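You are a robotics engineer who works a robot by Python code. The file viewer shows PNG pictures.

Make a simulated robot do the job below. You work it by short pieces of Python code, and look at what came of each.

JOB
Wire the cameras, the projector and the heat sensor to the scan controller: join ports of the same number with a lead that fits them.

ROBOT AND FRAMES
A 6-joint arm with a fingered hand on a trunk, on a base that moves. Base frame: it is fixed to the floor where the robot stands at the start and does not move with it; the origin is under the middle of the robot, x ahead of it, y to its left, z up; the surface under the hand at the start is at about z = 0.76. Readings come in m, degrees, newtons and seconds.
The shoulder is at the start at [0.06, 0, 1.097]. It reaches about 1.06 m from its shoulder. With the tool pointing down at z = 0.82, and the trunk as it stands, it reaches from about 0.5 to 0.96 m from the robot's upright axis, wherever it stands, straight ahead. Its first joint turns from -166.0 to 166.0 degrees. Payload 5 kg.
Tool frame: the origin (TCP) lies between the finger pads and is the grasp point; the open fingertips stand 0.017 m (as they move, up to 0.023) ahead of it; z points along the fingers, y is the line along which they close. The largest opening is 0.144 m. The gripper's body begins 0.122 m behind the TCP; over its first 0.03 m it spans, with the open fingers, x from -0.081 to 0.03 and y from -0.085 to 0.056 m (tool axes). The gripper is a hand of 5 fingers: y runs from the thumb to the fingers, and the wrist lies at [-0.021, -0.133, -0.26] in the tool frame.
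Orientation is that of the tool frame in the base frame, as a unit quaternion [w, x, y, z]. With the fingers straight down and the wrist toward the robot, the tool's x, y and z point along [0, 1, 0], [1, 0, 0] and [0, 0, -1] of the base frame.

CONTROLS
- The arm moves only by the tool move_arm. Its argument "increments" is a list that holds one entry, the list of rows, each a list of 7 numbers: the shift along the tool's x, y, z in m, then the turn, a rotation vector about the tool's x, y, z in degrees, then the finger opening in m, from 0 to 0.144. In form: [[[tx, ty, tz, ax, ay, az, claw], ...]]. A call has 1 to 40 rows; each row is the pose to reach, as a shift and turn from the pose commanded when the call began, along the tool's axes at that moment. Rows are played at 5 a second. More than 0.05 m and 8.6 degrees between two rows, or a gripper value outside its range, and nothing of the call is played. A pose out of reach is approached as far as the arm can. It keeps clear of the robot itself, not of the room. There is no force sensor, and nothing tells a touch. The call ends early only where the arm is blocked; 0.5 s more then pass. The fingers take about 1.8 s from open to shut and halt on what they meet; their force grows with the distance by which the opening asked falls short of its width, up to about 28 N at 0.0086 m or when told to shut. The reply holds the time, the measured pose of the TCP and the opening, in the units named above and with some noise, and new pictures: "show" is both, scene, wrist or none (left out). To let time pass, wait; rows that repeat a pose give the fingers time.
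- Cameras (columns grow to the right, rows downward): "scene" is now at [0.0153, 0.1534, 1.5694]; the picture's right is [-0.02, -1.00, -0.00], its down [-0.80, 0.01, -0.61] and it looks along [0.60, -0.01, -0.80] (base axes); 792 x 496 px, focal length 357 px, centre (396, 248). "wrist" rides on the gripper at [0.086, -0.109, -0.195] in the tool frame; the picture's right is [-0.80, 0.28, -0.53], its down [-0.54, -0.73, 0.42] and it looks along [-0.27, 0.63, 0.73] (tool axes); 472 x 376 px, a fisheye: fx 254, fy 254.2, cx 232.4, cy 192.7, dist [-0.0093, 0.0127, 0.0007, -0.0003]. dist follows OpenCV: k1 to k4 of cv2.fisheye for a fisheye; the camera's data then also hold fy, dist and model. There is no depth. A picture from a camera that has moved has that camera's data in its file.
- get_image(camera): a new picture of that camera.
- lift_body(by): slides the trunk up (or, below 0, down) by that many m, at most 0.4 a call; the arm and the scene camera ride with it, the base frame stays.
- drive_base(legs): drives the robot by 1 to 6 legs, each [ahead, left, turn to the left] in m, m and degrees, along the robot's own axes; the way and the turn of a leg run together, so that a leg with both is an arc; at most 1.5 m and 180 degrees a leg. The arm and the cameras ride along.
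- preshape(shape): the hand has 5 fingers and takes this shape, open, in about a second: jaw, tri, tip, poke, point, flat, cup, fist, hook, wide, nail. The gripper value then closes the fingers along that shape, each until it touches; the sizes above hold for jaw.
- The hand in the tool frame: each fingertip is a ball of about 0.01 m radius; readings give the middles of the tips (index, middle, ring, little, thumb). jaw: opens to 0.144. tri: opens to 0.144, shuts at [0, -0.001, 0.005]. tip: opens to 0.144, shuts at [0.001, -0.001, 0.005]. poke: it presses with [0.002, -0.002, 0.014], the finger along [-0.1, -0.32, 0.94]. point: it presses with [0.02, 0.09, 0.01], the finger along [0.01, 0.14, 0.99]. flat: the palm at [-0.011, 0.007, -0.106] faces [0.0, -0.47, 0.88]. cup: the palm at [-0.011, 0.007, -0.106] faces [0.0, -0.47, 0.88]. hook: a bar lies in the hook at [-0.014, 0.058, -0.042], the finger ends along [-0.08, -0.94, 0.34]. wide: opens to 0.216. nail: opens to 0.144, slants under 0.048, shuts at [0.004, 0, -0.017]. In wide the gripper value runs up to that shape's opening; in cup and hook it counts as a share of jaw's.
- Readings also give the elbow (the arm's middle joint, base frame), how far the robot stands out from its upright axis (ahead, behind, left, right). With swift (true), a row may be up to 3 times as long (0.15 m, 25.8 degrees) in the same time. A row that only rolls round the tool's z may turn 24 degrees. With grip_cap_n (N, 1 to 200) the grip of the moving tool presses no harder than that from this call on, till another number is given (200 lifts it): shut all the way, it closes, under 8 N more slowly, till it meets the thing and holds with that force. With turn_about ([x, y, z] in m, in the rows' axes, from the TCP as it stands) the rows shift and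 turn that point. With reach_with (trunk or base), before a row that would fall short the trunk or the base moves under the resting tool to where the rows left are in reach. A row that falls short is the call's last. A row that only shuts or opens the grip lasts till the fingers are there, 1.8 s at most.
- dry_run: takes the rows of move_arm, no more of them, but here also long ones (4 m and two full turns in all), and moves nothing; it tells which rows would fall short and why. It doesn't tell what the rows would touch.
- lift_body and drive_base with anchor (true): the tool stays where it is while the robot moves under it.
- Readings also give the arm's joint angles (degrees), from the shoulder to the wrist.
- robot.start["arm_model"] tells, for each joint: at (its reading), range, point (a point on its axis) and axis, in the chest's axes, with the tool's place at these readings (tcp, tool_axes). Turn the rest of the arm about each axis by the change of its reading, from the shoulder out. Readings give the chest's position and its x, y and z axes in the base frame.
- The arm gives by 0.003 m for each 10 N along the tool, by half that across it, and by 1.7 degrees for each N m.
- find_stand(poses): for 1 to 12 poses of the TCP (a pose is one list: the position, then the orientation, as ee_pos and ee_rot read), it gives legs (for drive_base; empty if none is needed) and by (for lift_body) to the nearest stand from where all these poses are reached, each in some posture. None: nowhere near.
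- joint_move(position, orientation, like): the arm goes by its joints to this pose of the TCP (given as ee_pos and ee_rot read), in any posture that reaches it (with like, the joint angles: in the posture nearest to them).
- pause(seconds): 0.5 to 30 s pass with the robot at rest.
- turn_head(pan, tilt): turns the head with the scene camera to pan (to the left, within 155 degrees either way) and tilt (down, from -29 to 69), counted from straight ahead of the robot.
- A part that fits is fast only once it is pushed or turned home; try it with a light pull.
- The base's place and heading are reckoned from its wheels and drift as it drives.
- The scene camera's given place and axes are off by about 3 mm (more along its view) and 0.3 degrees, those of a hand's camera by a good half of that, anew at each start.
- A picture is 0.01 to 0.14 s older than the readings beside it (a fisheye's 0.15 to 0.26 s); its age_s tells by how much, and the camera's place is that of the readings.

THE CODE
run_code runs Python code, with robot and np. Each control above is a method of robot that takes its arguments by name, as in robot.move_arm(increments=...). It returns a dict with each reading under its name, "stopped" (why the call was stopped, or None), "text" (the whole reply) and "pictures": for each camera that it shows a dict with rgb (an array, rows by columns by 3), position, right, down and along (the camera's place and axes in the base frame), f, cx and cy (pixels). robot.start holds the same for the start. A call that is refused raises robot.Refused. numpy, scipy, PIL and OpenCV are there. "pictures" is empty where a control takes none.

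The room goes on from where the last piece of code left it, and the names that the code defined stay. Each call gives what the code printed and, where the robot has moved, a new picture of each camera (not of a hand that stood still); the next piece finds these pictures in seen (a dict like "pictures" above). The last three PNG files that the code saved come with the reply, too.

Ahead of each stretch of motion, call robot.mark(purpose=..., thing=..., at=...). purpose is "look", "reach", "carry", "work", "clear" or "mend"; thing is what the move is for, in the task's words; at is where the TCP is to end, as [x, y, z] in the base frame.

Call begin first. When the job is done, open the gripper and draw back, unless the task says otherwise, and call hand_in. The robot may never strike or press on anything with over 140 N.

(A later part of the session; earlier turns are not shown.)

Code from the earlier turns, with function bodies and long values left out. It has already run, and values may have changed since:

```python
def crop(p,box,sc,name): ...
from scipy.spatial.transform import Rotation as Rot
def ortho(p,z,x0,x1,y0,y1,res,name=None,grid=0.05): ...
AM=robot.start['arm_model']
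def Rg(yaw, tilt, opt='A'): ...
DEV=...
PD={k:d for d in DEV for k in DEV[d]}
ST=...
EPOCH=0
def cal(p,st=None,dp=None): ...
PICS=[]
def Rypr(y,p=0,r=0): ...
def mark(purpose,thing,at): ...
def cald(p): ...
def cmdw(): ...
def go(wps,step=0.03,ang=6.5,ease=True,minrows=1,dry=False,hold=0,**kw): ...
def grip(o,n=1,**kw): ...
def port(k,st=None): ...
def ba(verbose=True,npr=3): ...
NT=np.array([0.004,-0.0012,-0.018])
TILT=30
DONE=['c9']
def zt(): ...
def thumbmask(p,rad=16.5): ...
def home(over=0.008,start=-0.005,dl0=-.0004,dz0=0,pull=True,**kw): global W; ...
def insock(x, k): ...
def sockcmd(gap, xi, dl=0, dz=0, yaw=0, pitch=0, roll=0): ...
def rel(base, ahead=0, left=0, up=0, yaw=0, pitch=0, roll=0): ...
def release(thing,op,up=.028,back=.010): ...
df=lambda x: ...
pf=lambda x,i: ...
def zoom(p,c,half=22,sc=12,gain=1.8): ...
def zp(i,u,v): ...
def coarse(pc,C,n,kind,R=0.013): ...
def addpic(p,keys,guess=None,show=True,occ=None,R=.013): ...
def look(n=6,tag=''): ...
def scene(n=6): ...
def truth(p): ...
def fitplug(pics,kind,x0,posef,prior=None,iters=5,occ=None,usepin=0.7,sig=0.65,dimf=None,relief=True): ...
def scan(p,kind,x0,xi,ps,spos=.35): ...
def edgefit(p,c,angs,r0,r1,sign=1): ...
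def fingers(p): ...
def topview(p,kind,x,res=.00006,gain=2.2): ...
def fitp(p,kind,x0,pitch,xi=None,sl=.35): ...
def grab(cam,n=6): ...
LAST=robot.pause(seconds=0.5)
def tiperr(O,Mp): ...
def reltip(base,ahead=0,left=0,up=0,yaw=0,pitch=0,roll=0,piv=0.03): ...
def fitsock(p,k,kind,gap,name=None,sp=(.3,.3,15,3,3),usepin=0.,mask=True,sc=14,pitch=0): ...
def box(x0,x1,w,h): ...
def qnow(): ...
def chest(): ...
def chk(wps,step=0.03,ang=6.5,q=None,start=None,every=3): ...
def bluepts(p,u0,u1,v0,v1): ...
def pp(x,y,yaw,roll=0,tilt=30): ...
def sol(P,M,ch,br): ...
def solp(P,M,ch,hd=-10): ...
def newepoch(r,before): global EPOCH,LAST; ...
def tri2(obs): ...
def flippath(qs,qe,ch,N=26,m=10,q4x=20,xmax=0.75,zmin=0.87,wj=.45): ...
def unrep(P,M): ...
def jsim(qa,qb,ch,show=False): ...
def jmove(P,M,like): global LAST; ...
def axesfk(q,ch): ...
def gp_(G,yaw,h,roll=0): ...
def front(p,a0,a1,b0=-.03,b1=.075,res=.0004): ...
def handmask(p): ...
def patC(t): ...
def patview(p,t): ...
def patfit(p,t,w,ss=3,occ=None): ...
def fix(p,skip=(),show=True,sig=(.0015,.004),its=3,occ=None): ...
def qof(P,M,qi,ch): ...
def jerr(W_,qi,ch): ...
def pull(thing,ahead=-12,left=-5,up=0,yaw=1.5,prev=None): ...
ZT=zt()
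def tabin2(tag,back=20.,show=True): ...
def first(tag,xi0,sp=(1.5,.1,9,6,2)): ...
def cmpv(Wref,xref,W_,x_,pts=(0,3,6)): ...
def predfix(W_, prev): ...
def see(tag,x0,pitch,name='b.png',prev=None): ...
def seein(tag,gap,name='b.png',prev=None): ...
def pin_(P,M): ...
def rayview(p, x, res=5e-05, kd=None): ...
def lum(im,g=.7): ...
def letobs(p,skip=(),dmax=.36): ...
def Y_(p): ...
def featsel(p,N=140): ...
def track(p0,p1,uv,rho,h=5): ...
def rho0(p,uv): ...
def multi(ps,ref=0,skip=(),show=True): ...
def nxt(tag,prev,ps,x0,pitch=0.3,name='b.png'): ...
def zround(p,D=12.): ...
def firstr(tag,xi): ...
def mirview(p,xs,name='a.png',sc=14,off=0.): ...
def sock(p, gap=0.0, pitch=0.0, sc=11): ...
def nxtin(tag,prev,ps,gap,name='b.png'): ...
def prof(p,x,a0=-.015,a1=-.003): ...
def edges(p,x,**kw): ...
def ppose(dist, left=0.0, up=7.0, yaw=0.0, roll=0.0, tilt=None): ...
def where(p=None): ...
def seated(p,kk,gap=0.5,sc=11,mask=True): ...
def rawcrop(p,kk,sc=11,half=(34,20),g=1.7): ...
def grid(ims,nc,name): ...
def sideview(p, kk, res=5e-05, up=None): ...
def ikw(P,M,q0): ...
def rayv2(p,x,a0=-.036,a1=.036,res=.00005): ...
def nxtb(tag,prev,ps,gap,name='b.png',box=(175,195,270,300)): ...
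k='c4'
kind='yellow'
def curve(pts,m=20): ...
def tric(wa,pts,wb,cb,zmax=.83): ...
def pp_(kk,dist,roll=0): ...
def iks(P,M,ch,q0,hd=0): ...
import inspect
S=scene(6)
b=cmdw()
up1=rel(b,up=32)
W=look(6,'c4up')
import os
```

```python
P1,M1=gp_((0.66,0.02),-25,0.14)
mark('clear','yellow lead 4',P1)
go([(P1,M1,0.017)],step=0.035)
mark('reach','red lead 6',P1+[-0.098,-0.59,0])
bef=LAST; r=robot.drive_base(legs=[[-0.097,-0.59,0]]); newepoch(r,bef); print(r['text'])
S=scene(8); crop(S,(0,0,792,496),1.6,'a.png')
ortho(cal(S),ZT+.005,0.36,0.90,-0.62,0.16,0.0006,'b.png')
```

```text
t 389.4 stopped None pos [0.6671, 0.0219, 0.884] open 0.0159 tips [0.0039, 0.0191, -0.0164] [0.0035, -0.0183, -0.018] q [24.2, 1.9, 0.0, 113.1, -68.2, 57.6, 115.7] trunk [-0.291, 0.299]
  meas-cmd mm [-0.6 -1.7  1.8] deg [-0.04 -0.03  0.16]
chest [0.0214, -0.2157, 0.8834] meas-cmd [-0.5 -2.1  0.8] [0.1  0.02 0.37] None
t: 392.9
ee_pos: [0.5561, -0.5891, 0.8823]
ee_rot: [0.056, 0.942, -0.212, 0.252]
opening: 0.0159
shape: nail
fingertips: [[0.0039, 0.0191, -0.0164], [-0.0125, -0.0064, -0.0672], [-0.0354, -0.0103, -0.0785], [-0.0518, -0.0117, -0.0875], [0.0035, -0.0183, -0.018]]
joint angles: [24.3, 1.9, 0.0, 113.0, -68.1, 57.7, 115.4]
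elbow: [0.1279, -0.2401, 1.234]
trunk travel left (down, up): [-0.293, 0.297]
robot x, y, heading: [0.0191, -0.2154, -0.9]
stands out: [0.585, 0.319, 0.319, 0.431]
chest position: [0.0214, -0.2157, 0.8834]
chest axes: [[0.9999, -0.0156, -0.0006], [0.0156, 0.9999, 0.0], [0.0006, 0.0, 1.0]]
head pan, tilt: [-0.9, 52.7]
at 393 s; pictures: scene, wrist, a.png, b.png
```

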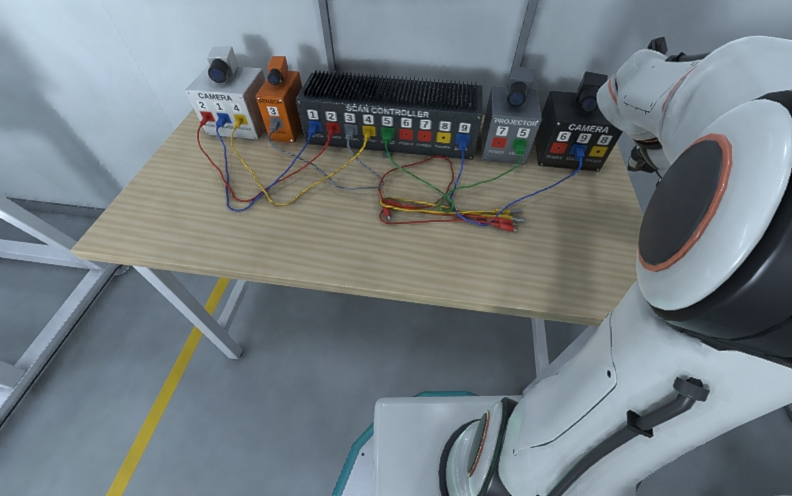

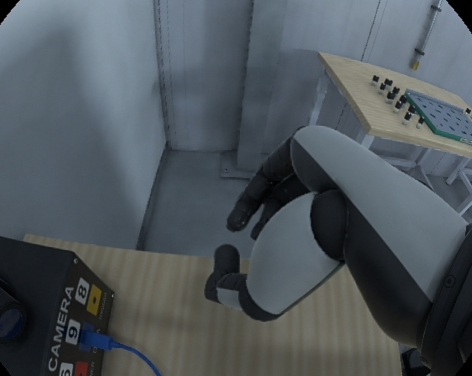

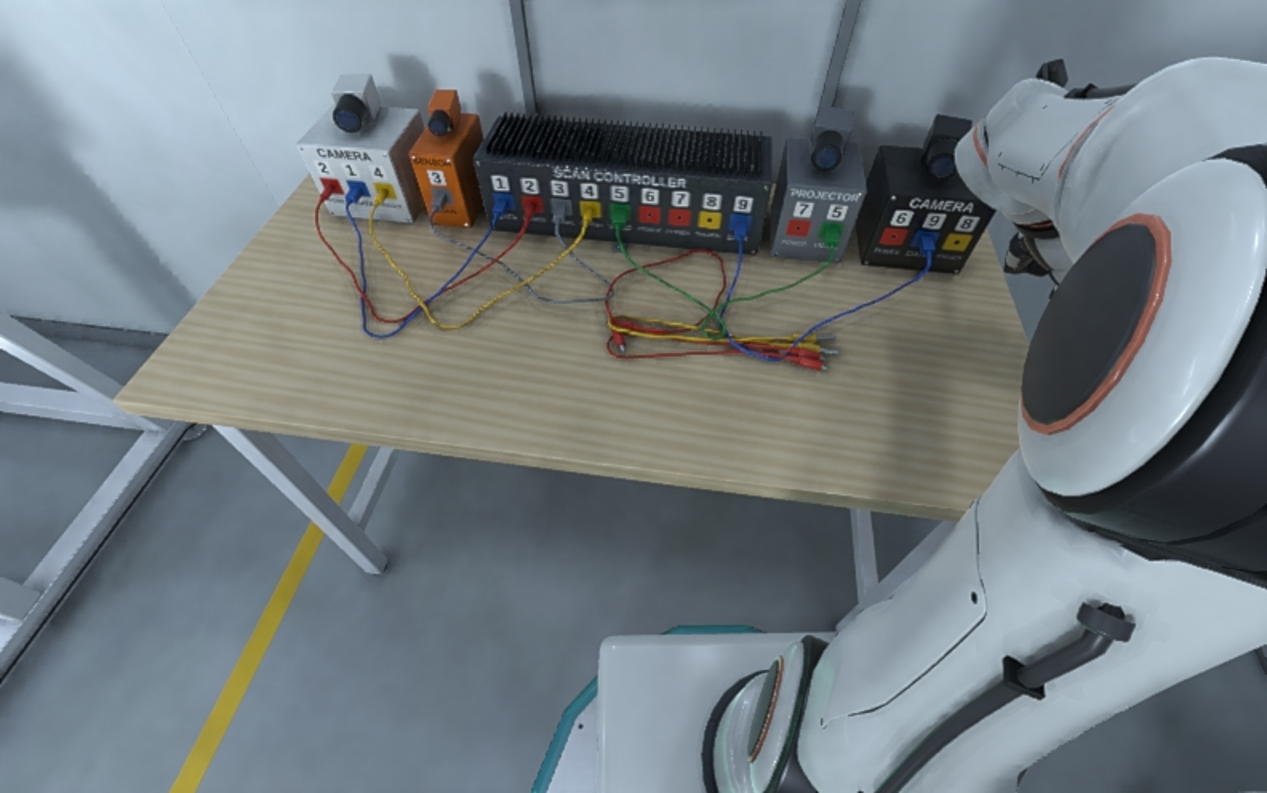

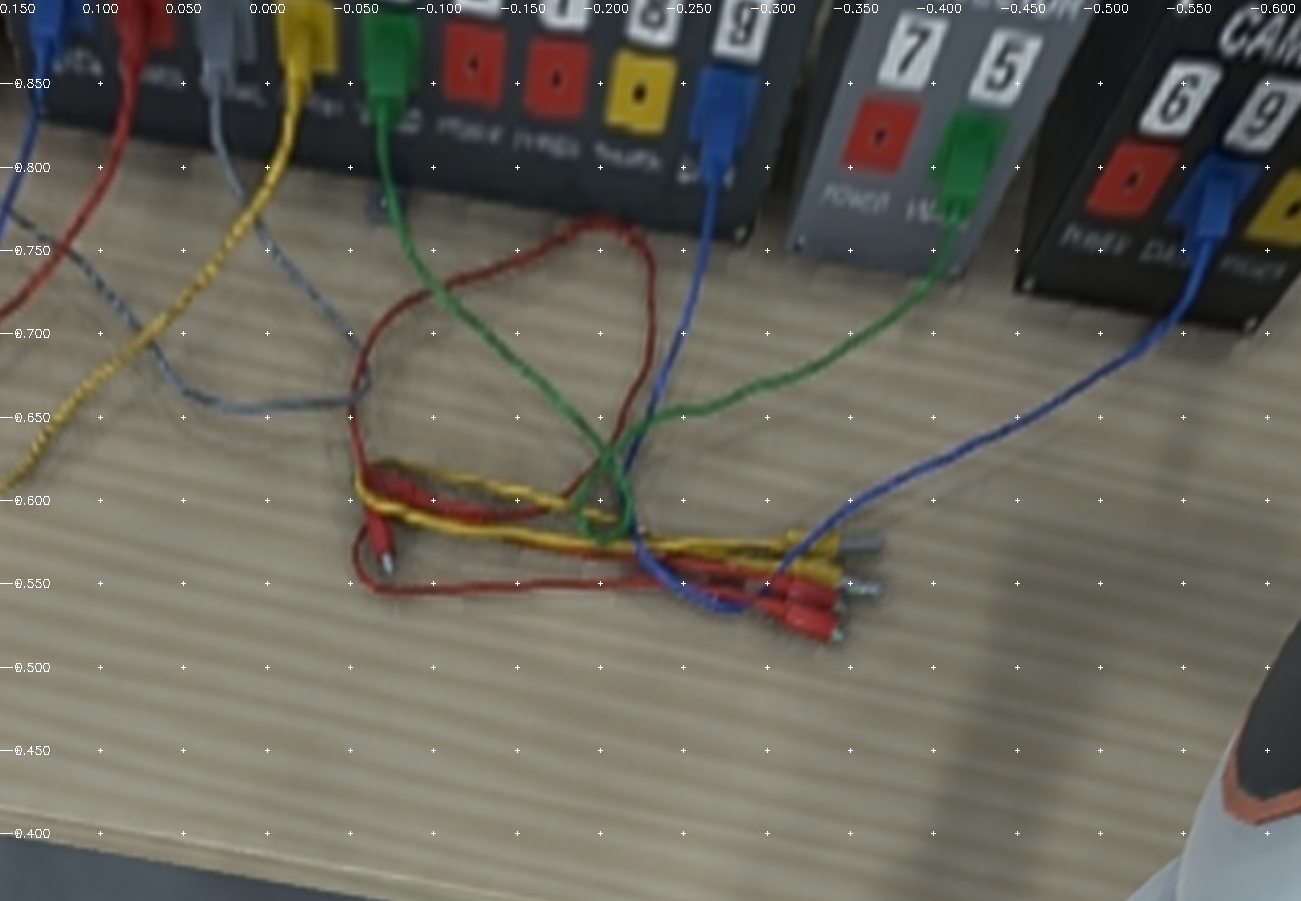

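```python
addpic(S,['c6','c7','c8','d7','d6','d8'])
W=look(6,'e4a'); addpic(W,['d8'])
ba()
print(ST['ep'])
```

```text
c6 [-14.15  -0.09] rms 3.1  | c7 [-13.98  -0.17] rms 3.8  | c8 [-14.33  -0.26] rms 5.5  | d7 [-14.22  -0.48] rms 2.7  | d6 [-14.48  -0.63] rms 3.9  | d8 [-14.94  -0.73] rms 3.1  | 
d8 [-15.57  -1.86] rms 3.1  | 
w [ 1.61  2.08 -0.36] [-0.22  0.15 -0.18] sd [0.25 0.7  0.85] [0.04 0.04 0.04]
s [2.92 1.14 4.34] [-0.38  0.02 -0.07] z 0.8186 +- 0.0011 ctl [ 0.7964 -0.0599] -9.87 ep {4: [-2.44, -0.46, 0.34]}
  None 5 rms px 0.05 max 0.09 [0.07 0.07 0.02] [-0.034 -0.006 -0.009]
  None 6 rms px 0.19 max 0.31 [-0.99 -0.05 -0.11] [ 0.016 -0.105  0.011]
  e4a 1 rms px 0.36 max 0.50 [ 0.14  3.23 -1.48] [-0.077 -0.02  -0.039]
{0: array([0., 0., 0.]), 1: array([ 0.00054843, -0.00022901,  0.00092675]), 2: array([-0.00364469, -0.00626213,  0.00038516]), 3: array([-0.00321534, -0.00772598,  0.00079887]), 4: array([-0.00243642, -0.00046016,  0.00587995])}
at 393 s; pictures: none, as the robot has not moved
```

```python
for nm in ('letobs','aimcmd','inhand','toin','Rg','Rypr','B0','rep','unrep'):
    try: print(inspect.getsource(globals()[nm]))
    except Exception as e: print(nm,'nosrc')
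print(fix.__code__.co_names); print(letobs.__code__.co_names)
print([port(kk)[0].round(4) for kk in ('c6','d6')])
S=scene(20); S['dp']=PICS[-2]['dp']
ortho(cald(S),ZT+.005,0.48,0.70,-0.40,-0.02,0.00022,'b.png',grid=0.025)
```

```text
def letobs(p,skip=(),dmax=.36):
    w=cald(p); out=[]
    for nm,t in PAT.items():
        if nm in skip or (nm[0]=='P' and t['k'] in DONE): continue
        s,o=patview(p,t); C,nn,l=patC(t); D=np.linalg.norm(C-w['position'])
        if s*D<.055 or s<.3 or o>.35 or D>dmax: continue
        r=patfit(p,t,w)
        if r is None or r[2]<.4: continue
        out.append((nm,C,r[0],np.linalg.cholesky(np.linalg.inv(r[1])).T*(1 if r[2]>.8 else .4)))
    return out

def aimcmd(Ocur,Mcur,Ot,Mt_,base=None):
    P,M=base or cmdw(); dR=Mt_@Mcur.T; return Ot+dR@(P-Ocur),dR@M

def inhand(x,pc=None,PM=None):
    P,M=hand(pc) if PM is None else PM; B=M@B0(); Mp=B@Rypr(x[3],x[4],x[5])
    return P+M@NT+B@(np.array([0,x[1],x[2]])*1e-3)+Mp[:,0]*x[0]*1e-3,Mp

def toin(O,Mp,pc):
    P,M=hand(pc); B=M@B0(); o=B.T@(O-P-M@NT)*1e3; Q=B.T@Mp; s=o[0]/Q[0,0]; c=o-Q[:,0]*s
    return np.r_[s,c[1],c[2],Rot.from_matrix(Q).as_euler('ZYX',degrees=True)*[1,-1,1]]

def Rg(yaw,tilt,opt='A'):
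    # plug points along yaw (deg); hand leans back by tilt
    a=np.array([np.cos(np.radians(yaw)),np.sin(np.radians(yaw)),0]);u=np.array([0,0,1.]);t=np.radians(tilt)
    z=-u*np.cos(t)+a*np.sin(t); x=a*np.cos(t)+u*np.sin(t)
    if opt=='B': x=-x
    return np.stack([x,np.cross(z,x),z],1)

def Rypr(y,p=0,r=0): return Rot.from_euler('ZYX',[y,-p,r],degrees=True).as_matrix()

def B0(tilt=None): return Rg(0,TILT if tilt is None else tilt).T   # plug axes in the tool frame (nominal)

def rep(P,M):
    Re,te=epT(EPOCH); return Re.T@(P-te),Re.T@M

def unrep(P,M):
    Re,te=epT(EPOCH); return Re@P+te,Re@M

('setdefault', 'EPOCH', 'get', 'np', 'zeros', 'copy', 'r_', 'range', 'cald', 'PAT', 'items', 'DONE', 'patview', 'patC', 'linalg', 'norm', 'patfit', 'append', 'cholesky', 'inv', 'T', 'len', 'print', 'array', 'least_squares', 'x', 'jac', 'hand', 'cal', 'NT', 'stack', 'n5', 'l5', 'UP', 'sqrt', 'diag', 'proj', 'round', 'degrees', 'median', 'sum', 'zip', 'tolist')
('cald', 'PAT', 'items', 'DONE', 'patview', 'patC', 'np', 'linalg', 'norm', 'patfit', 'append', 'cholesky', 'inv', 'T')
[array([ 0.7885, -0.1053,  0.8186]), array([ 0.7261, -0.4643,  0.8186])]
at 393 s; pictures: b.png
```

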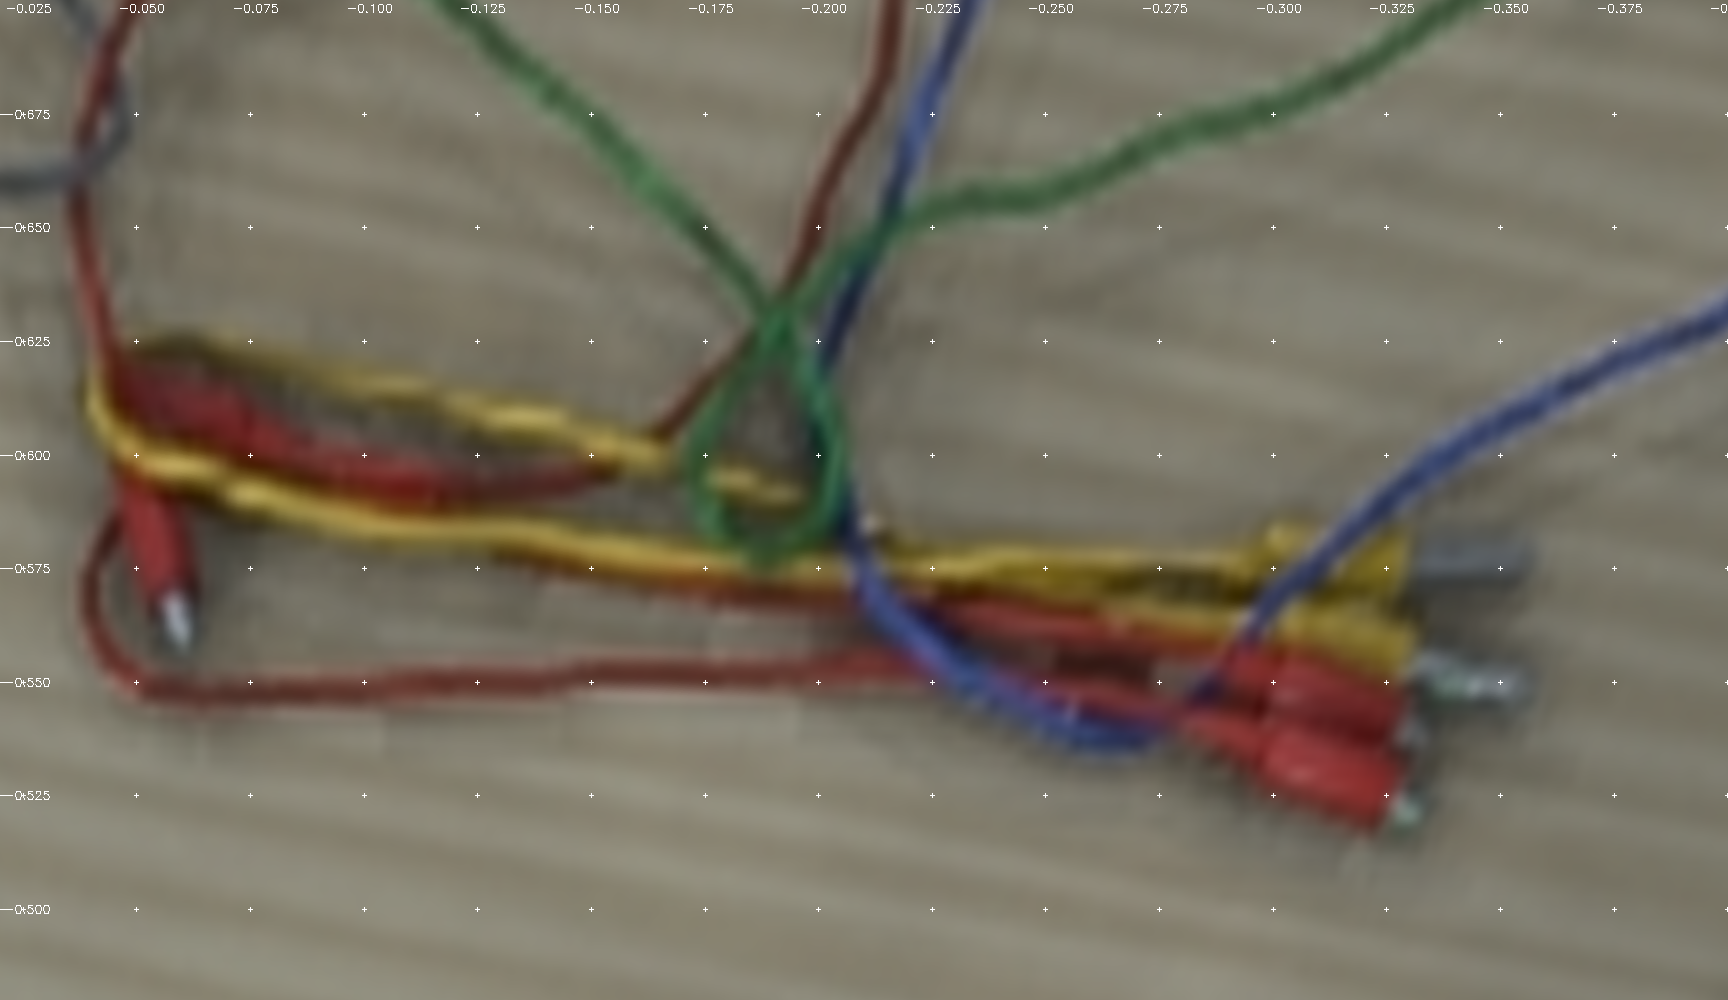

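```python
import types
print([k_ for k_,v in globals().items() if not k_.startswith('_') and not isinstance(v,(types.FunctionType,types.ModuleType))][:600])
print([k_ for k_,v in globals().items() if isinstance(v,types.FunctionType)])
print([(j['range']) for j in robot.start['arm_model']['joints']] if 'joints' in robot.start['arm_model'] else robot.start['arm_model'])
print(DONE)
q0=qnow()
for yaw in (-60,-90,-110,-120,-130,-140,-150):
    P,M=gp_((0.50,-0.30),yaw,0.0103); q_,e=ikw(P,M,q0); print(yaw,q_,e); 
    if e<1e-3: q0=q_
```

```text
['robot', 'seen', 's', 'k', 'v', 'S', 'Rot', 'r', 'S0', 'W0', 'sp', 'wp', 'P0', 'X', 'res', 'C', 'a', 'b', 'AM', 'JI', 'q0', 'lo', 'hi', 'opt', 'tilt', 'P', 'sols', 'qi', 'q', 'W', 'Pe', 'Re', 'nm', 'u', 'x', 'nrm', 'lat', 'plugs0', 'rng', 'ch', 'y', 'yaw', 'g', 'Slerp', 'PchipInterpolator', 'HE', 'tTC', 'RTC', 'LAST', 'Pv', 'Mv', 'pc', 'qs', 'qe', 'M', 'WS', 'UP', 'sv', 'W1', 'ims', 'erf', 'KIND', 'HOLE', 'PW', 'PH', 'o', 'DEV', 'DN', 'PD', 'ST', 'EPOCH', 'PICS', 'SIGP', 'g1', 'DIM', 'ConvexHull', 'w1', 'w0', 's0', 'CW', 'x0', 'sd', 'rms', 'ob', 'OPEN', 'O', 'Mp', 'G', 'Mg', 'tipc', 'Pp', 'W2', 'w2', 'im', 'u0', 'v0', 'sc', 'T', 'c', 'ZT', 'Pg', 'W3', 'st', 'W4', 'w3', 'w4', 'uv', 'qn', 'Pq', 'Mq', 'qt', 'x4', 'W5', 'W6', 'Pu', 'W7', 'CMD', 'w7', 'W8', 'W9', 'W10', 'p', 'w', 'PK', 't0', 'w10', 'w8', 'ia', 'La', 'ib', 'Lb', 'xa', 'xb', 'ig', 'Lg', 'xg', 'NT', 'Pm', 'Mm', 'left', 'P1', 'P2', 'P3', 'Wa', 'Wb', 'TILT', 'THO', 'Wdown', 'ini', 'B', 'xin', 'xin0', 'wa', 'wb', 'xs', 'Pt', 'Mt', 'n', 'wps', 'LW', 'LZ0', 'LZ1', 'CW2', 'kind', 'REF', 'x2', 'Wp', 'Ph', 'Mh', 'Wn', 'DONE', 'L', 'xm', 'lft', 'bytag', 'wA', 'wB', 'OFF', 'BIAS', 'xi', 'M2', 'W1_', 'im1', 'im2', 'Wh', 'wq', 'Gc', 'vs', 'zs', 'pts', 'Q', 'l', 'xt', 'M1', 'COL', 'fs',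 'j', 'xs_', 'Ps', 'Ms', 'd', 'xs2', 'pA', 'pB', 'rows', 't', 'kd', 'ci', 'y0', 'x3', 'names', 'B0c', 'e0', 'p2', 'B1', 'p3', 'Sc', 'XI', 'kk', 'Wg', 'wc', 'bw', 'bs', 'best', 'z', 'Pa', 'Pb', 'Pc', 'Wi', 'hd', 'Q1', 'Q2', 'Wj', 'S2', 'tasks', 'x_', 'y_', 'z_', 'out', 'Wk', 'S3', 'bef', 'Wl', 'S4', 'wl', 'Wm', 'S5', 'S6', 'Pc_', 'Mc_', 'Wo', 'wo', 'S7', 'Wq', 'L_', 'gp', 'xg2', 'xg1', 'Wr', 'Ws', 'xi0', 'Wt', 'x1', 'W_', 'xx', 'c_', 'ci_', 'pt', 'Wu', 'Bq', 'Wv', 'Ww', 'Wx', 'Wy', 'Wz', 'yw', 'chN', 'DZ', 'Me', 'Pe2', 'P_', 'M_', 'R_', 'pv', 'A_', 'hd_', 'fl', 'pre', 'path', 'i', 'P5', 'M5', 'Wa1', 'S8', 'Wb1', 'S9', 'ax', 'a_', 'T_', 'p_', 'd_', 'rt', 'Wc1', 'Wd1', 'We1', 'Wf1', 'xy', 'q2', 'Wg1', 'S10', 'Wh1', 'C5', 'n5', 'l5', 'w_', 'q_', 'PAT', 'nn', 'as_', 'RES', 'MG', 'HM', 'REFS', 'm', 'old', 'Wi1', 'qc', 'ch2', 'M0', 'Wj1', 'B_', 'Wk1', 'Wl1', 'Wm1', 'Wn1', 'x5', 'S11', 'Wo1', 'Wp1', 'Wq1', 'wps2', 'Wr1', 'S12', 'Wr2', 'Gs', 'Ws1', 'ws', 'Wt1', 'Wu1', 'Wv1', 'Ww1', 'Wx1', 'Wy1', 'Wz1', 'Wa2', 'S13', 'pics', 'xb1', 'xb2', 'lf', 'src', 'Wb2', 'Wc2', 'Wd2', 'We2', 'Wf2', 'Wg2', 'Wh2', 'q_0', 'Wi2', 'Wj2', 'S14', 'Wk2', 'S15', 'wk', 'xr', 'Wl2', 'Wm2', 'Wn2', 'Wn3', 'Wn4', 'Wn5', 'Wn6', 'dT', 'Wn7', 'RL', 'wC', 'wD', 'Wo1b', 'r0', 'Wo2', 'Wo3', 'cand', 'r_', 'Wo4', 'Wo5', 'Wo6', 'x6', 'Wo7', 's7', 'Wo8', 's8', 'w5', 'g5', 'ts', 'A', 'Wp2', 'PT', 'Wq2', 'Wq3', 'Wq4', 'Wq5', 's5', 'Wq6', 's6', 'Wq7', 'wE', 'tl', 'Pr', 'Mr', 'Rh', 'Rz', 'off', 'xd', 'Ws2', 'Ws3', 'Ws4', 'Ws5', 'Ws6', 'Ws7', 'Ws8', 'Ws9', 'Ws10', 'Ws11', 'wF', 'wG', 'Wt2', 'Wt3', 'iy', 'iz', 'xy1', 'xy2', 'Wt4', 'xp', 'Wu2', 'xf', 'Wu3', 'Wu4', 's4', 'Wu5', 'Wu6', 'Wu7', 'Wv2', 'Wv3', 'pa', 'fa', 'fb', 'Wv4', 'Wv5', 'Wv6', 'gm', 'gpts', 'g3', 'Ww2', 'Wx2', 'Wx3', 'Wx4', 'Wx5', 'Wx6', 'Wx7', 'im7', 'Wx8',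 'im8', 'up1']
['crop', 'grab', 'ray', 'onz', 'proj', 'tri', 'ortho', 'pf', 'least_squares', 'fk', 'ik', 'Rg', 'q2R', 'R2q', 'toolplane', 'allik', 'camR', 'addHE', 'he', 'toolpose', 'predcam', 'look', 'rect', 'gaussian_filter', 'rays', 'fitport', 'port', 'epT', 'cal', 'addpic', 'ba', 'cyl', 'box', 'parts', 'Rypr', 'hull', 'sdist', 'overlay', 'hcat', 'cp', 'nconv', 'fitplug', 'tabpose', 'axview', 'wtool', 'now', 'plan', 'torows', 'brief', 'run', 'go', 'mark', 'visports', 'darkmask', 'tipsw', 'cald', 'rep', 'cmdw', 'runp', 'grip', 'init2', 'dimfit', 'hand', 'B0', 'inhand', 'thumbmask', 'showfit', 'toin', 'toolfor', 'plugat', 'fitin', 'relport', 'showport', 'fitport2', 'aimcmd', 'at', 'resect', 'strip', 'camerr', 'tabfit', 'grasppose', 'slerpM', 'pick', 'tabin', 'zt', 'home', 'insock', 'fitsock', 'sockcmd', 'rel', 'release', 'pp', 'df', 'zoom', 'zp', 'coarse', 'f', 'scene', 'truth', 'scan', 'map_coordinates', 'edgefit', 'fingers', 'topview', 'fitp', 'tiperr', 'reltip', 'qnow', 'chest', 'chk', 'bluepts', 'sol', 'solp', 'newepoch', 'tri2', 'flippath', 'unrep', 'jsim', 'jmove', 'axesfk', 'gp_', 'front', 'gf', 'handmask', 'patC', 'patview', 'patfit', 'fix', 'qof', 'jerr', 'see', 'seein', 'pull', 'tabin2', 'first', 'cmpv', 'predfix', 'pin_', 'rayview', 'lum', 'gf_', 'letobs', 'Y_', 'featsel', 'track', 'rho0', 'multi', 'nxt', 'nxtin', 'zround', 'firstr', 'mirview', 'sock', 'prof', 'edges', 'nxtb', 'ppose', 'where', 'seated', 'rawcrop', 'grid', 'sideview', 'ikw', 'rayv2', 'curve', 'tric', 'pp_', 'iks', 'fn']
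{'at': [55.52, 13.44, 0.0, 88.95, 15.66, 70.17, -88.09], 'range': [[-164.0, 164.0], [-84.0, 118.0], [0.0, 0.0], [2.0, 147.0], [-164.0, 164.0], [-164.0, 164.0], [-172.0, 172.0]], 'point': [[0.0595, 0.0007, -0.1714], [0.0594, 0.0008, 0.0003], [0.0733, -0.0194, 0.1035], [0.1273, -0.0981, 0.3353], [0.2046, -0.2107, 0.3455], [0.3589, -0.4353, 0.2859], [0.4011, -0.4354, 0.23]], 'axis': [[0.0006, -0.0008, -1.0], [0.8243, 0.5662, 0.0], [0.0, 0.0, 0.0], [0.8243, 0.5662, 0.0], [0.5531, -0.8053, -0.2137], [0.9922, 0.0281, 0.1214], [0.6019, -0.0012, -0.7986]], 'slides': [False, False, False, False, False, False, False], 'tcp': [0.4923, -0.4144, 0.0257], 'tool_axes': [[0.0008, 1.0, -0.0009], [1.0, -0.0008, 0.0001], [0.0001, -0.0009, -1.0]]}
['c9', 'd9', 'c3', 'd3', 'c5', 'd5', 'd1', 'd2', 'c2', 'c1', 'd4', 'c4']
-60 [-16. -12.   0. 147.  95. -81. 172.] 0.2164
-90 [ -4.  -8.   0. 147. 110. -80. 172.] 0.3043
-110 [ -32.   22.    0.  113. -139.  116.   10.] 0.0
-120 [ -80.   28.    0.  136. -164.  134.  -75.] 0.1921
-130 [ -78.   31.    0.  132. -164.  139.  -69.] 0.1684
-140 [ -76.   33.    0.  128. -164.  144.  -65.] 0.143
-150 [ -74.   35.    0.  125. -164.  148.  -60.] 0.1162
at 393 s; pictures: none, as the robot has not moved
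```

```python
def sweep(xy,h=0.0103,roll=0,yaws=range(-10,-171,-10)):
    q_=np.array([0,10,0,110,-30,50,70.]); out=[]
    Pn,Mn=cmdw(); P,M=gp_(xy,-10,h,roll); q_=qnow()
    for t in np.linspace(0,1,12): q_,e=ikw(Pn+(P-Pn)*t,Rot.from_rotvec(Rot.from_matrix(M@Mn.T).as_rotvec()*t).as_matrix()@Mn,q_)
    for yaw in yaws:
        q_,e=ikw(*gp_(xy,yaw,h,roll),q_); print(xy,yaw,q_,e if e>1e-3 else '')
        if e>1e-2: break
sweep((0.53,-0.31)); sweep((0.48,-0.30)); sweep((0.52,-0.15))
```

```text
(0.53, -0.31) -10 [ -65.   11.    0.  147. -164.   80.  167.] 0.1916
(0.48, -0.3) -10 [ -64.    9.    0.  147. -164.   87.  162.] 0.214
(0.52, -0.15) -10 [ -81.   10.    0.  147. -164.   90.  172.] 0.2415
at 393 s; pictures: none, as the robot has not moved
```

```python
seeds=[[-20,20,0,115,-130,110,20],[0,15,0,120,-100,80,90],[-10,25,0,110,-150,120,0],[10,15,0,120,-60,50,110],[-30,30,0,100,-120,130,-20],[20,20,0,110,60,60,-90],[30,25,0,100,120,100,-40],[0,20,0,120,100,-80,-90],[0,20,0,120,50,-100,170],[-20,20,0,115,40,-110,-160]]
def allq(P,M):
    out=[]
    for s_ in seeds:
        q_,e=ikw(P,M,s_)
        if e<1e-3 and not any(abs(q_-o_).max()<3 for o_ in out): out.append(q_)
    return [o_.astype(int).tolist() for o_ in out]
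for xy in ((0.53,-0.31),(0.48,-0.30),(0.52,-0.15)):
    for yaw in range(-30,-161,-15): print(xy,yaw,allq(*gp_(xy,yaw,0.0103)))
```

```text
(0.53, -0.31) -30 []
(0.53, -0.31) -45 [[-101, 23, 0, 142, 9, -44, 125], [-101, 23, 0, 142, 136, 136, -109]]
(0.53, -0.31) -60 [[-99, 29, 0, 133, 21, -55, 135], [-99, 29, 0, 133, 139, 147, -107]]
(0.53, -0.31) -75 [[-96, 35, 0, 124, 34, -66, 147], [-96, 35, 0, 124, 141, 157, -106]]
(0.53, -0.31) -90 [[-93, 41, 0, 116, 47, -76, 160]]
(0.53, -0.31) -105 []
(0.53, -0.31) -120 []
(0.53, -0.31) -135 [[-80, 51, 0, 99, 83, -95, -160]]
(0.53, -0.31) -150 [[-76, 52, 0, 97, 90, -93, -151]]
(0.48, -0.3) -30 []
(0.48, -0.3) -45 []
(0.48, -0.3) -60 [[-101, 23, 0, 142, 22, -54, 138], [-101, 23, 0, 142, 141, 145, -103]]
(0.48, -0.3) -75 [[-98, 29, 0, 134, 34, -63, 148], [-98, 29, 0, 134, 144, 154, -101]]
(0.48, -0.3) -90 [[-94, 34, 0, 126, 45, -71, 160], [-94, 34, 0, 126, 147, 163, -99]]
(0.48, -0.3) -105 [[-90, 38, 0, 120, 56, -78, 171]]
(0.48, -0.3) -120 []
(0.48, -0.3) -135 [[-81, 43, 0, 112, 76, -85, -167]]
(0.48, -0.3) -150 [[-76, 44, 0, 111, 83, -84, -159]]
(0.52, -0.15) -30 [[-121, 23, 0, 142, 14, -48, 129], [-121, 23, 0, 142, 138, 139, -107]]
(0.52, -0.15) -45 [[-119, 30, 0, 133, 140, 150, -105], [-119, 30, 0, 133, 26, -58, 140]]
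(0.52, -0.15) -60 [[-116, 35, 0, 124, 38, -68, 152], [-116, 35, 0, 124, 143, 160, -104]]
(0.52, -0.15) -75 [[-112, 40, 0, 116, 51, -77, 164]]
(0.52, -0.15) -90 []
(0.52, -0.15) -105 [[-104, 47, 0, 105, 74, -90, -170]]
(0.52, -0.15) -120 [[-99, 49, 0, 102, 83, -91, -159]]
(0.52, -0.15) -135 [[-95, 49, 0, 102, 89, -89, -151]]
(0.52, -0.15) -150 [[-90, 48, 0, 104, 92, -83, -147]]
at 393 s; pictures: none, as the robot has not moved
```

```python
print(ikw(*cmdw(),qnow()),qnow(),LAST['chest position'],cmdw()[0])
print(newepoch.__globals__ is globals(), ikw.__globals__ is globals())
```

```text
(array([ -42.,    5.,    0.,  144., -164.,   71.,  164.]), 0.1313) [ 24.3   1.9   0.  113.  -68.1  57.7 115.4] [0.0214, -0.2157, 0.8834] [ 0.55755641 -0.58416208  0.88153492]
True True
at 393 s; pictures: none, as the robot has not moved
```

```python
q0=np.array(AM['at'],float)
print(ikw(*cmdw(),qnow()),qnow())
import dis
def gl(code):
    s_=set(i.argval for i in dis.get_instructions(code) if i.opname=='LOAD_GLOBAL')
    for c__ in code.co_consts:
        if isinstance(c__,types.CodeType): s_|=gl(c__)
    return s_
used={}
for k_,v_ in list(globals().items()):
    if isinstance(v_,types.FunctionType) and v_.__globals__ is globals():
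        for g_ in gl(v_.__code__):
            if g_ in globals() and not callable(globals()[g_]) and not isinstance(globals()[g_],types.ModuleType): used.setdefault(g_,[]).append(k_)
print({a_:b_[:4] for a_,b_ in used.items()})
for xy in ((0.53,-0.31),(0.48,-0.30),(0.52,-0.15)):
    for yaw in range(-30,-161,-15): print(xy,yaw,allq(*gp_(xy,yaw,0.0103)))
```

```text
(array([ 24.,   2.,   0., 113., -68.,  58., 116.]), 0.0) [ 24.3   1.9   0.  113.  -68.1  57.7 115.4]
{'robot': ['grab', 'now', 'run', 'go'], 'ZT': ['pf', 'tabfit', 'grasppose', 'pp'], 'AM': ['fk', 'axesfk'], 'q0': ['fk', 'axesfk'], 'JI': ['fk', 'ik', 'flippath', 'axesfk'], 'lo': ['ik'], 'hi': ['ik'], 'rng': ['allik'], 'HE': ['addHE', 'he'], 'tTC': ['toolpose', 'predcam', 'hand'], 'RTC': ['toolpose', 'predcam', 'hand'], 'W0': ['predcam'], 'CMD': ['look', 'cmdw', 'runp', 'camerr'], 'WS': ['look'], 'bytag': ['look'], 'EPOCH': ['look', 'addpic', 'ba', 'wtool'], 'LAST': ['look', 'qnow', 'chest', 'chk'], 'HOLE': ['fitport', 'showport', 'fitport2'], 'UP': ['fitport', 'addpic', 'plugat', 'showport'], 'PW': ['fitport', 'showport', 'fitport2', 'coarse'], 'PH': ['fitport', 'showport', 'fitport2', 'coarse'], 'DEV': ['port', 'fn'], 'PD': ['port', 'ba', 'visports', 'f'], 'ST': ['port', 'epT', 'cal', 'ba'], 'PICS': ['addpic', 'ba'], 'KIND': ['addpic', 'seated', 'sideview'], 'PK': ['ba'], 'DN': ['ba'], 'SIGP': ['ba', 'resect'], 'DIM': ['parts', 'fitplug', 'dimfit', 'plugat'], 'CW': ['fitplug', 'thumbmask'], 'OPEN': ['plan'], 'TILT': ['B0', 'grasppose', 'gp_', 'ppose'], 'NT': ['inhand', 'toin', 'grasppose', 'fitsock'], 'LZ0': ['fitport2', 'coarse'], 'CW2': ['fitport2', 'patfit'], 'LZ1': ['fitport2', 'coarse'], 'LW': ['fitport2', 'coarse'], 'k': ['at', 'home', 'sockcmd', 'rel'], 'kind': ['at', 'home', 'tiperr', 'see'], 'REF':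 ['at'], 'Wa': ['pick'], 'W': ['home'], 'BIAS': ['sockcmd'], 'lft': ['sockcmd', 'multi'], 'vs': ['zp'], 'zs': ['zp'], 'COL': ['coarse'], 'C5': ['front'], 'l5': ['front', 'fix'], 'HM': ['patview', 'patfit', 'featsel', 'seated'], 'MG': ['patfit'], 'RES': ['patfit'], 'DONE': ['fix', 'letobs'], 'n5': ['fix'], 'PAT': ['fix', 'letobs'], 'n': ['multi'], 'seeds': ['allq']}
(0.53, -0.31) -30 [[-14, 8, 0, 127, -73, 78, 152], [-14, 8, 0, 127, 151, -78, 16]]
(0.53, -0.31) -45 [[-13, 14, 0, 118, -69, 90, 153], [-13, 14, 0, 118, 164, -90, 26]]
(0.53, -0.31) -60 [[-12, 21, 0, 109, -66, 101, 155]]
(0.53, -0.31) -75 [[-9, 27, 0, 100, -64, 112, 156]]
(0.53, -0.31) -90 [[-5, 32, 0, 92, -62, 122, 158]]
(0.53, -0.31) -105 [[-1, 37, 0, 84, -60, 130, 161]]
(0.53, -0.31) -120 [[3, 40, 0, 78, -57, 137, 166]]
(0.53, -0.31) -135 []
(0.53, -0.31) -150 []
(0.48, -0.3) -30 [[-17, 1, 0, 135, -72, 79, 154], [-17, 1, 0, 135, 153, -79, 19]]
(0.48, -0.3) -45 [[-16, 8, 0, 127, -68, 90, 157]]
(0.48, -0.3) -60 [[-14, 15, 0, 118, -64, 99, 158]]
(0.48, -0.3) -75 [[-11, 20, 0, 110, -61, 108, 161]]
(0.48, -0.3) -90 [[-7, 25, 0, 102, -58, 117, 163]]
(0.48, -0.3) -105 [[-3, 29, 0, 96, -55, 124, 167]]
(0.48, -0.3) -120 []
(0.48, -0.3) -135 []
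(0.48, -0.3) -150 [[12, 35, 0, 87, -36, 130, -171]]
(0.52, -0.15) -30 [[-34, 15, 0, 118, -68, 94, 155]]
(0.52, -0.15) -45 [[-32, 21, 0, 109, -65, 104, 156]]
(0.52, -0.15) -60 [[-28, 27, 0, 100, -63, 114, 158]]
(0.52, -0.15) -75 [[-25, 32, 0, 92, -60, 123, 161]]
(0.52, -0.15) -90 [[-21, 36, 0, 86, -57, 131, 164]]
(0.52, -0.15) -105 [[-16, 39, 0, 81, -53, 136, 170]]
(0.52, -0.15) -120 []
(0.52, -0.15) -135 [[-7, 40, 0, 78, -37, 135, -170]]
(0.52, -0.15) -150 [[-3, 39, 0, 80, -25, 128, -157]]
at 393 s; pictures: none, as the robot has not moved
```

```python
for yaw in (-105,-110,-115):
    for rl in (0,5,20): print(yaw,rl,allq(*gp_((0.527,-0.312),yaw,0.018,rl)),allq(*gp_((0.505,-0.375),yaw,0.0103,rl)))
Ph,Mh=gp_((0.533,-0.283),-108,0.05,12)
chk([(Ph,Mh,0.008)],step=0.035)
crop(S,(610,120,680,190),12,'a.png')
```

```text
-105 0 [[-1, 36, 0, 85, -61, 131, 160]] [[5, 33, 0, 90, -61, 125, 160]]
-105 5 [[-2, 32, 0, 88, -57, 123, 167]] [[5, 30, 0, 93, -57, 117, 166]]
-105 20 [] []
-110 0 [[0, 37, 0, 82, -60, 134, 161]] [[6, 35, 0, 87, -60, 128, 161]]
-110 5 [[0, 34, 0, 86, -56, 126, 169]] [[6, 32, 0, 91, -56, 120, 168]]
-110 20 [[-2, 24, 0, 98, -47, 104, -172]] []
-115 0 [[1, 38, 0, 81, -59, 136, 163]] [[7, 36, 0, 85, -59, 130, 162]]
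-115 5 [[1, 35, 0, 84, -54, 128, 171]] [[7, 33, 0, 89, -55, 122, 169]]
-115 20 [[-2, 26, 0, 96, -46, 106, -169]] [[5, 23, 0, 100, -47, 101, -172]]
0 [ 0.557 -0.574  0.879] [ 22.   3.   0. 113. -69.  61. 119.] 
3 [ 0.551 -0.509  0.859] [ 11.   7.   0. 110. -72.  82. 133.] 
6 [ 0.546 -0.443  0.839] [  4.  14.   0. 104. -70. 100. 145.] 
9 [ 0.541 -0.378  0.819] [ -1.  20.   0.  97. -65. 113. 156.] 
12 [ 0.536 -0.312  0.799] [ -4.  26.   0.  91. -57. 121. 170.] 
13 [ 0.534 -0.296  0.794] [ -4.  28.   0.  89. -55. 123. 172.] ERR 0.0044
14 [ 0.534 -0.289  0.792] [ -4.  29.   0.  87. -55. 124. 172.] ERR 0.0093
rows 15 max joint step 7.4
at 393 s; pictures: a.png
```

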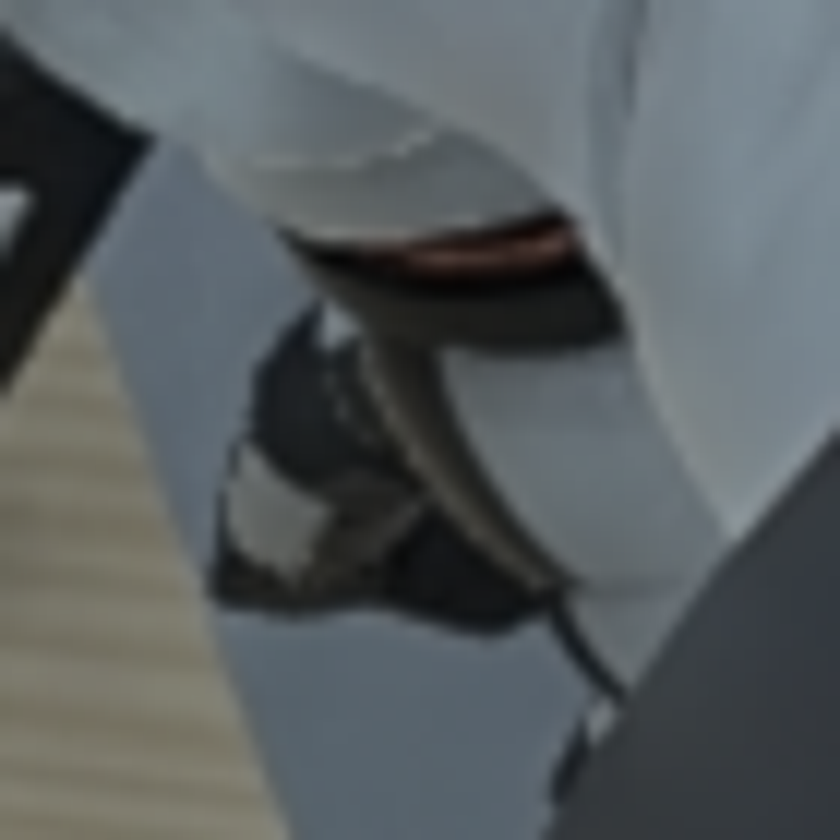

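```python
def gpt(G,yaw,h,roll=0,tilt=30):
    Mg=Rypr(yaw,0,roll)@Rg(0,tilt); return np.array([G[0],G[1],ZT+h])-Mg@NT,Mg
for tl_ in (0,10,20,30,40):
    for yaw in (-80,-95,-108):
        print(tl_,yaw,[ (rl,ikw(*gpt((0.527,-0.312),yaw,0.018,rl,tl_),[0,30,0,90,-55,110,165])) for rl in (15,20)])
```

```text
0 -80 [(15, (array([  6.,  16.,   0., 104., -36.,  98., 135.]), 0.0)), (20, (array([  7.,  12.,   0., 108., -32.,  91., 137.]), 0.0))]
0 -95 [(15, (array([  8.,  17.,   0., 102., -32., 100., 146.]), 0.0)), (20, (array([  8.,  13.,   0., 106., -29.,  93., 149.]), 0.0))]
0 -108 [(15, (array([ 10.,  18.,   0., 101., -28., 100., 156.]), 0.0)), (20, (array([  9.,  14.,   0., 105., -25.,  93., 160.]), 0.0))]
10 -80 [(15, (array([  2.,  15.,   0., 106., -41.,  96., 148.]), 0.0)), (20, (array([  2.,  12.,   0., 110., -38.,  89., 151.]), 0.0))]
10 -95 [(15, (array([  3.,  18.,   0., 102., -38., 100., 157.]), 0.0)), (20, (array([  3.,  14.,   0., 106., -35.,  92., 161.]), 0.0))]
10 -108 [(15, (array([  5.,  20.,   0.,  99., -35., 102., 166.]), 0.0)), (20, (array([  5.,  16.,   0., 104., -32.,  95., 171.]), 0.0))]
20 -80 [(15, (array([ -3.,  16.,   0., 107., -48.,  95., 160.]), 0.0)), (20, (array([ -3.,  12.,   0., 111., -45.,  88., 164.]), 0.0))]
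20 -95 [(15, (array([ -1.,  20.,   0., 102., -45., 101., 168.]), 0.0)), (20, (array([ -1.,  16.,   0., 105., -42.,  94., 172.]), 0.0015))]
20 -108 [(15, (array([  2.,  23.,   0.,  96., -43., 107., 172.]), 0.0084)), (20, (array([  3.,  21.,   0.,  98., -41., 103., 172.]), 0.0261))]
30 -80 [(15, (array([ -7.,  18.,   0., 108., -54.,  96., 171.]), 0.0)), (20, (array([ -6.,  15.,   0., 110., -52.,  92., 172.]), 0.0126))]
30 -95 [(15, (array([ -4.,  24.,   0.,  98., -53., 107., 172.]), 0.0145)), (20, (array([ -3.,  21.,   0., 100., -51., 104., 172.]), 0.0324))]
30 -108 [(15, (array([ -1.,  29.,   0.,  89., -53., 118., 172.]), 0.0296)), (20, (array([  0.,  27.,   0.,  90., -52., 116., 172.]), 0.0495))]
40 -80 [(15, (array([ -9.,  22.,   0., 103., -62., 105., 172.]), 0.0292)), (20, (array([ -8.,  19.,   0., 104., -60., 101., 172.]), 0.0458))]
40 -95 [(15, (array([ -6.,  30.,   0.,  92., -63., 118., 172.]), 0.0367)), (20, (array([ -5.,  28.,   0.,  92., -61., 116., 172.]), 0.0564))]
40 -108 [(15, (array([ -3.,  36.,   0.,  83., -64., 130., 172.]), 0.042)), (20, (array([ -3.,  35.,   0.,  82., -64., 129., 172.]), 0.0629))]
at 393 s; pictures: none, as the robot has not moved
```

```python
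Ph,Mh=gpt((0.527,-0.303),-110,0.045,20,5)
q_=chk([(Ph,Mh,0.008)],step=0.035)
mark('reach','red lead 6',Ph)
go([(Ph,Mh,0.008)],step=0.035)
Wa3=look(8,'r2b_hov'); crop(Wa3,(120,120,380,376),4,'a.png')
ortho(cal(Wa3),ZT+.006,0.49,0.62,-0.39,-0.22,0.00015,'b.png',grid=0.025)
```

```text
0 [ 0.557 -0.575  0.879] [ 23.   3.   0. 113. -68.  61. 117.] 
3 [ 0.552 -0.517  0.859] [ 16.   6.   0. 109. -64.  78. 125.] 
6 [ 0.546 -0.459  0.84 ] [ 11.   9.   0. 105. -58.  90. 133.] 
9 [ 0.541 -0.401  0.82 ] [  8.  12.   0. 102. -50.  98. 144.] 
12 [ 0.536 -0.342  0.801] [  7.  13.   0. 101. -39. 100. 156.] 
15 [ 0.533 -0.302  0.787] [  6.  13.   0. 102. -30.  98. 166.] 
rows 16 max joint step 6.1
t 396.5 stopped None pos [0.5326, -0.3056, 0.7886] open 0.009 tips [0.0047, 0.0146, -0.0161] [0.0033, -0.0156, -0.0191] q [5.9, 13.1, 0.0, 102.7, -30.2, 98.4, 165.8] trunk [-0.293, 0.297]
  meas-cmd mm [-0.7 -0.4  1.4] deg [-0.15  0.18  0.14]
at 396 s; pictures: scene, wrist, a.png, b.png
```

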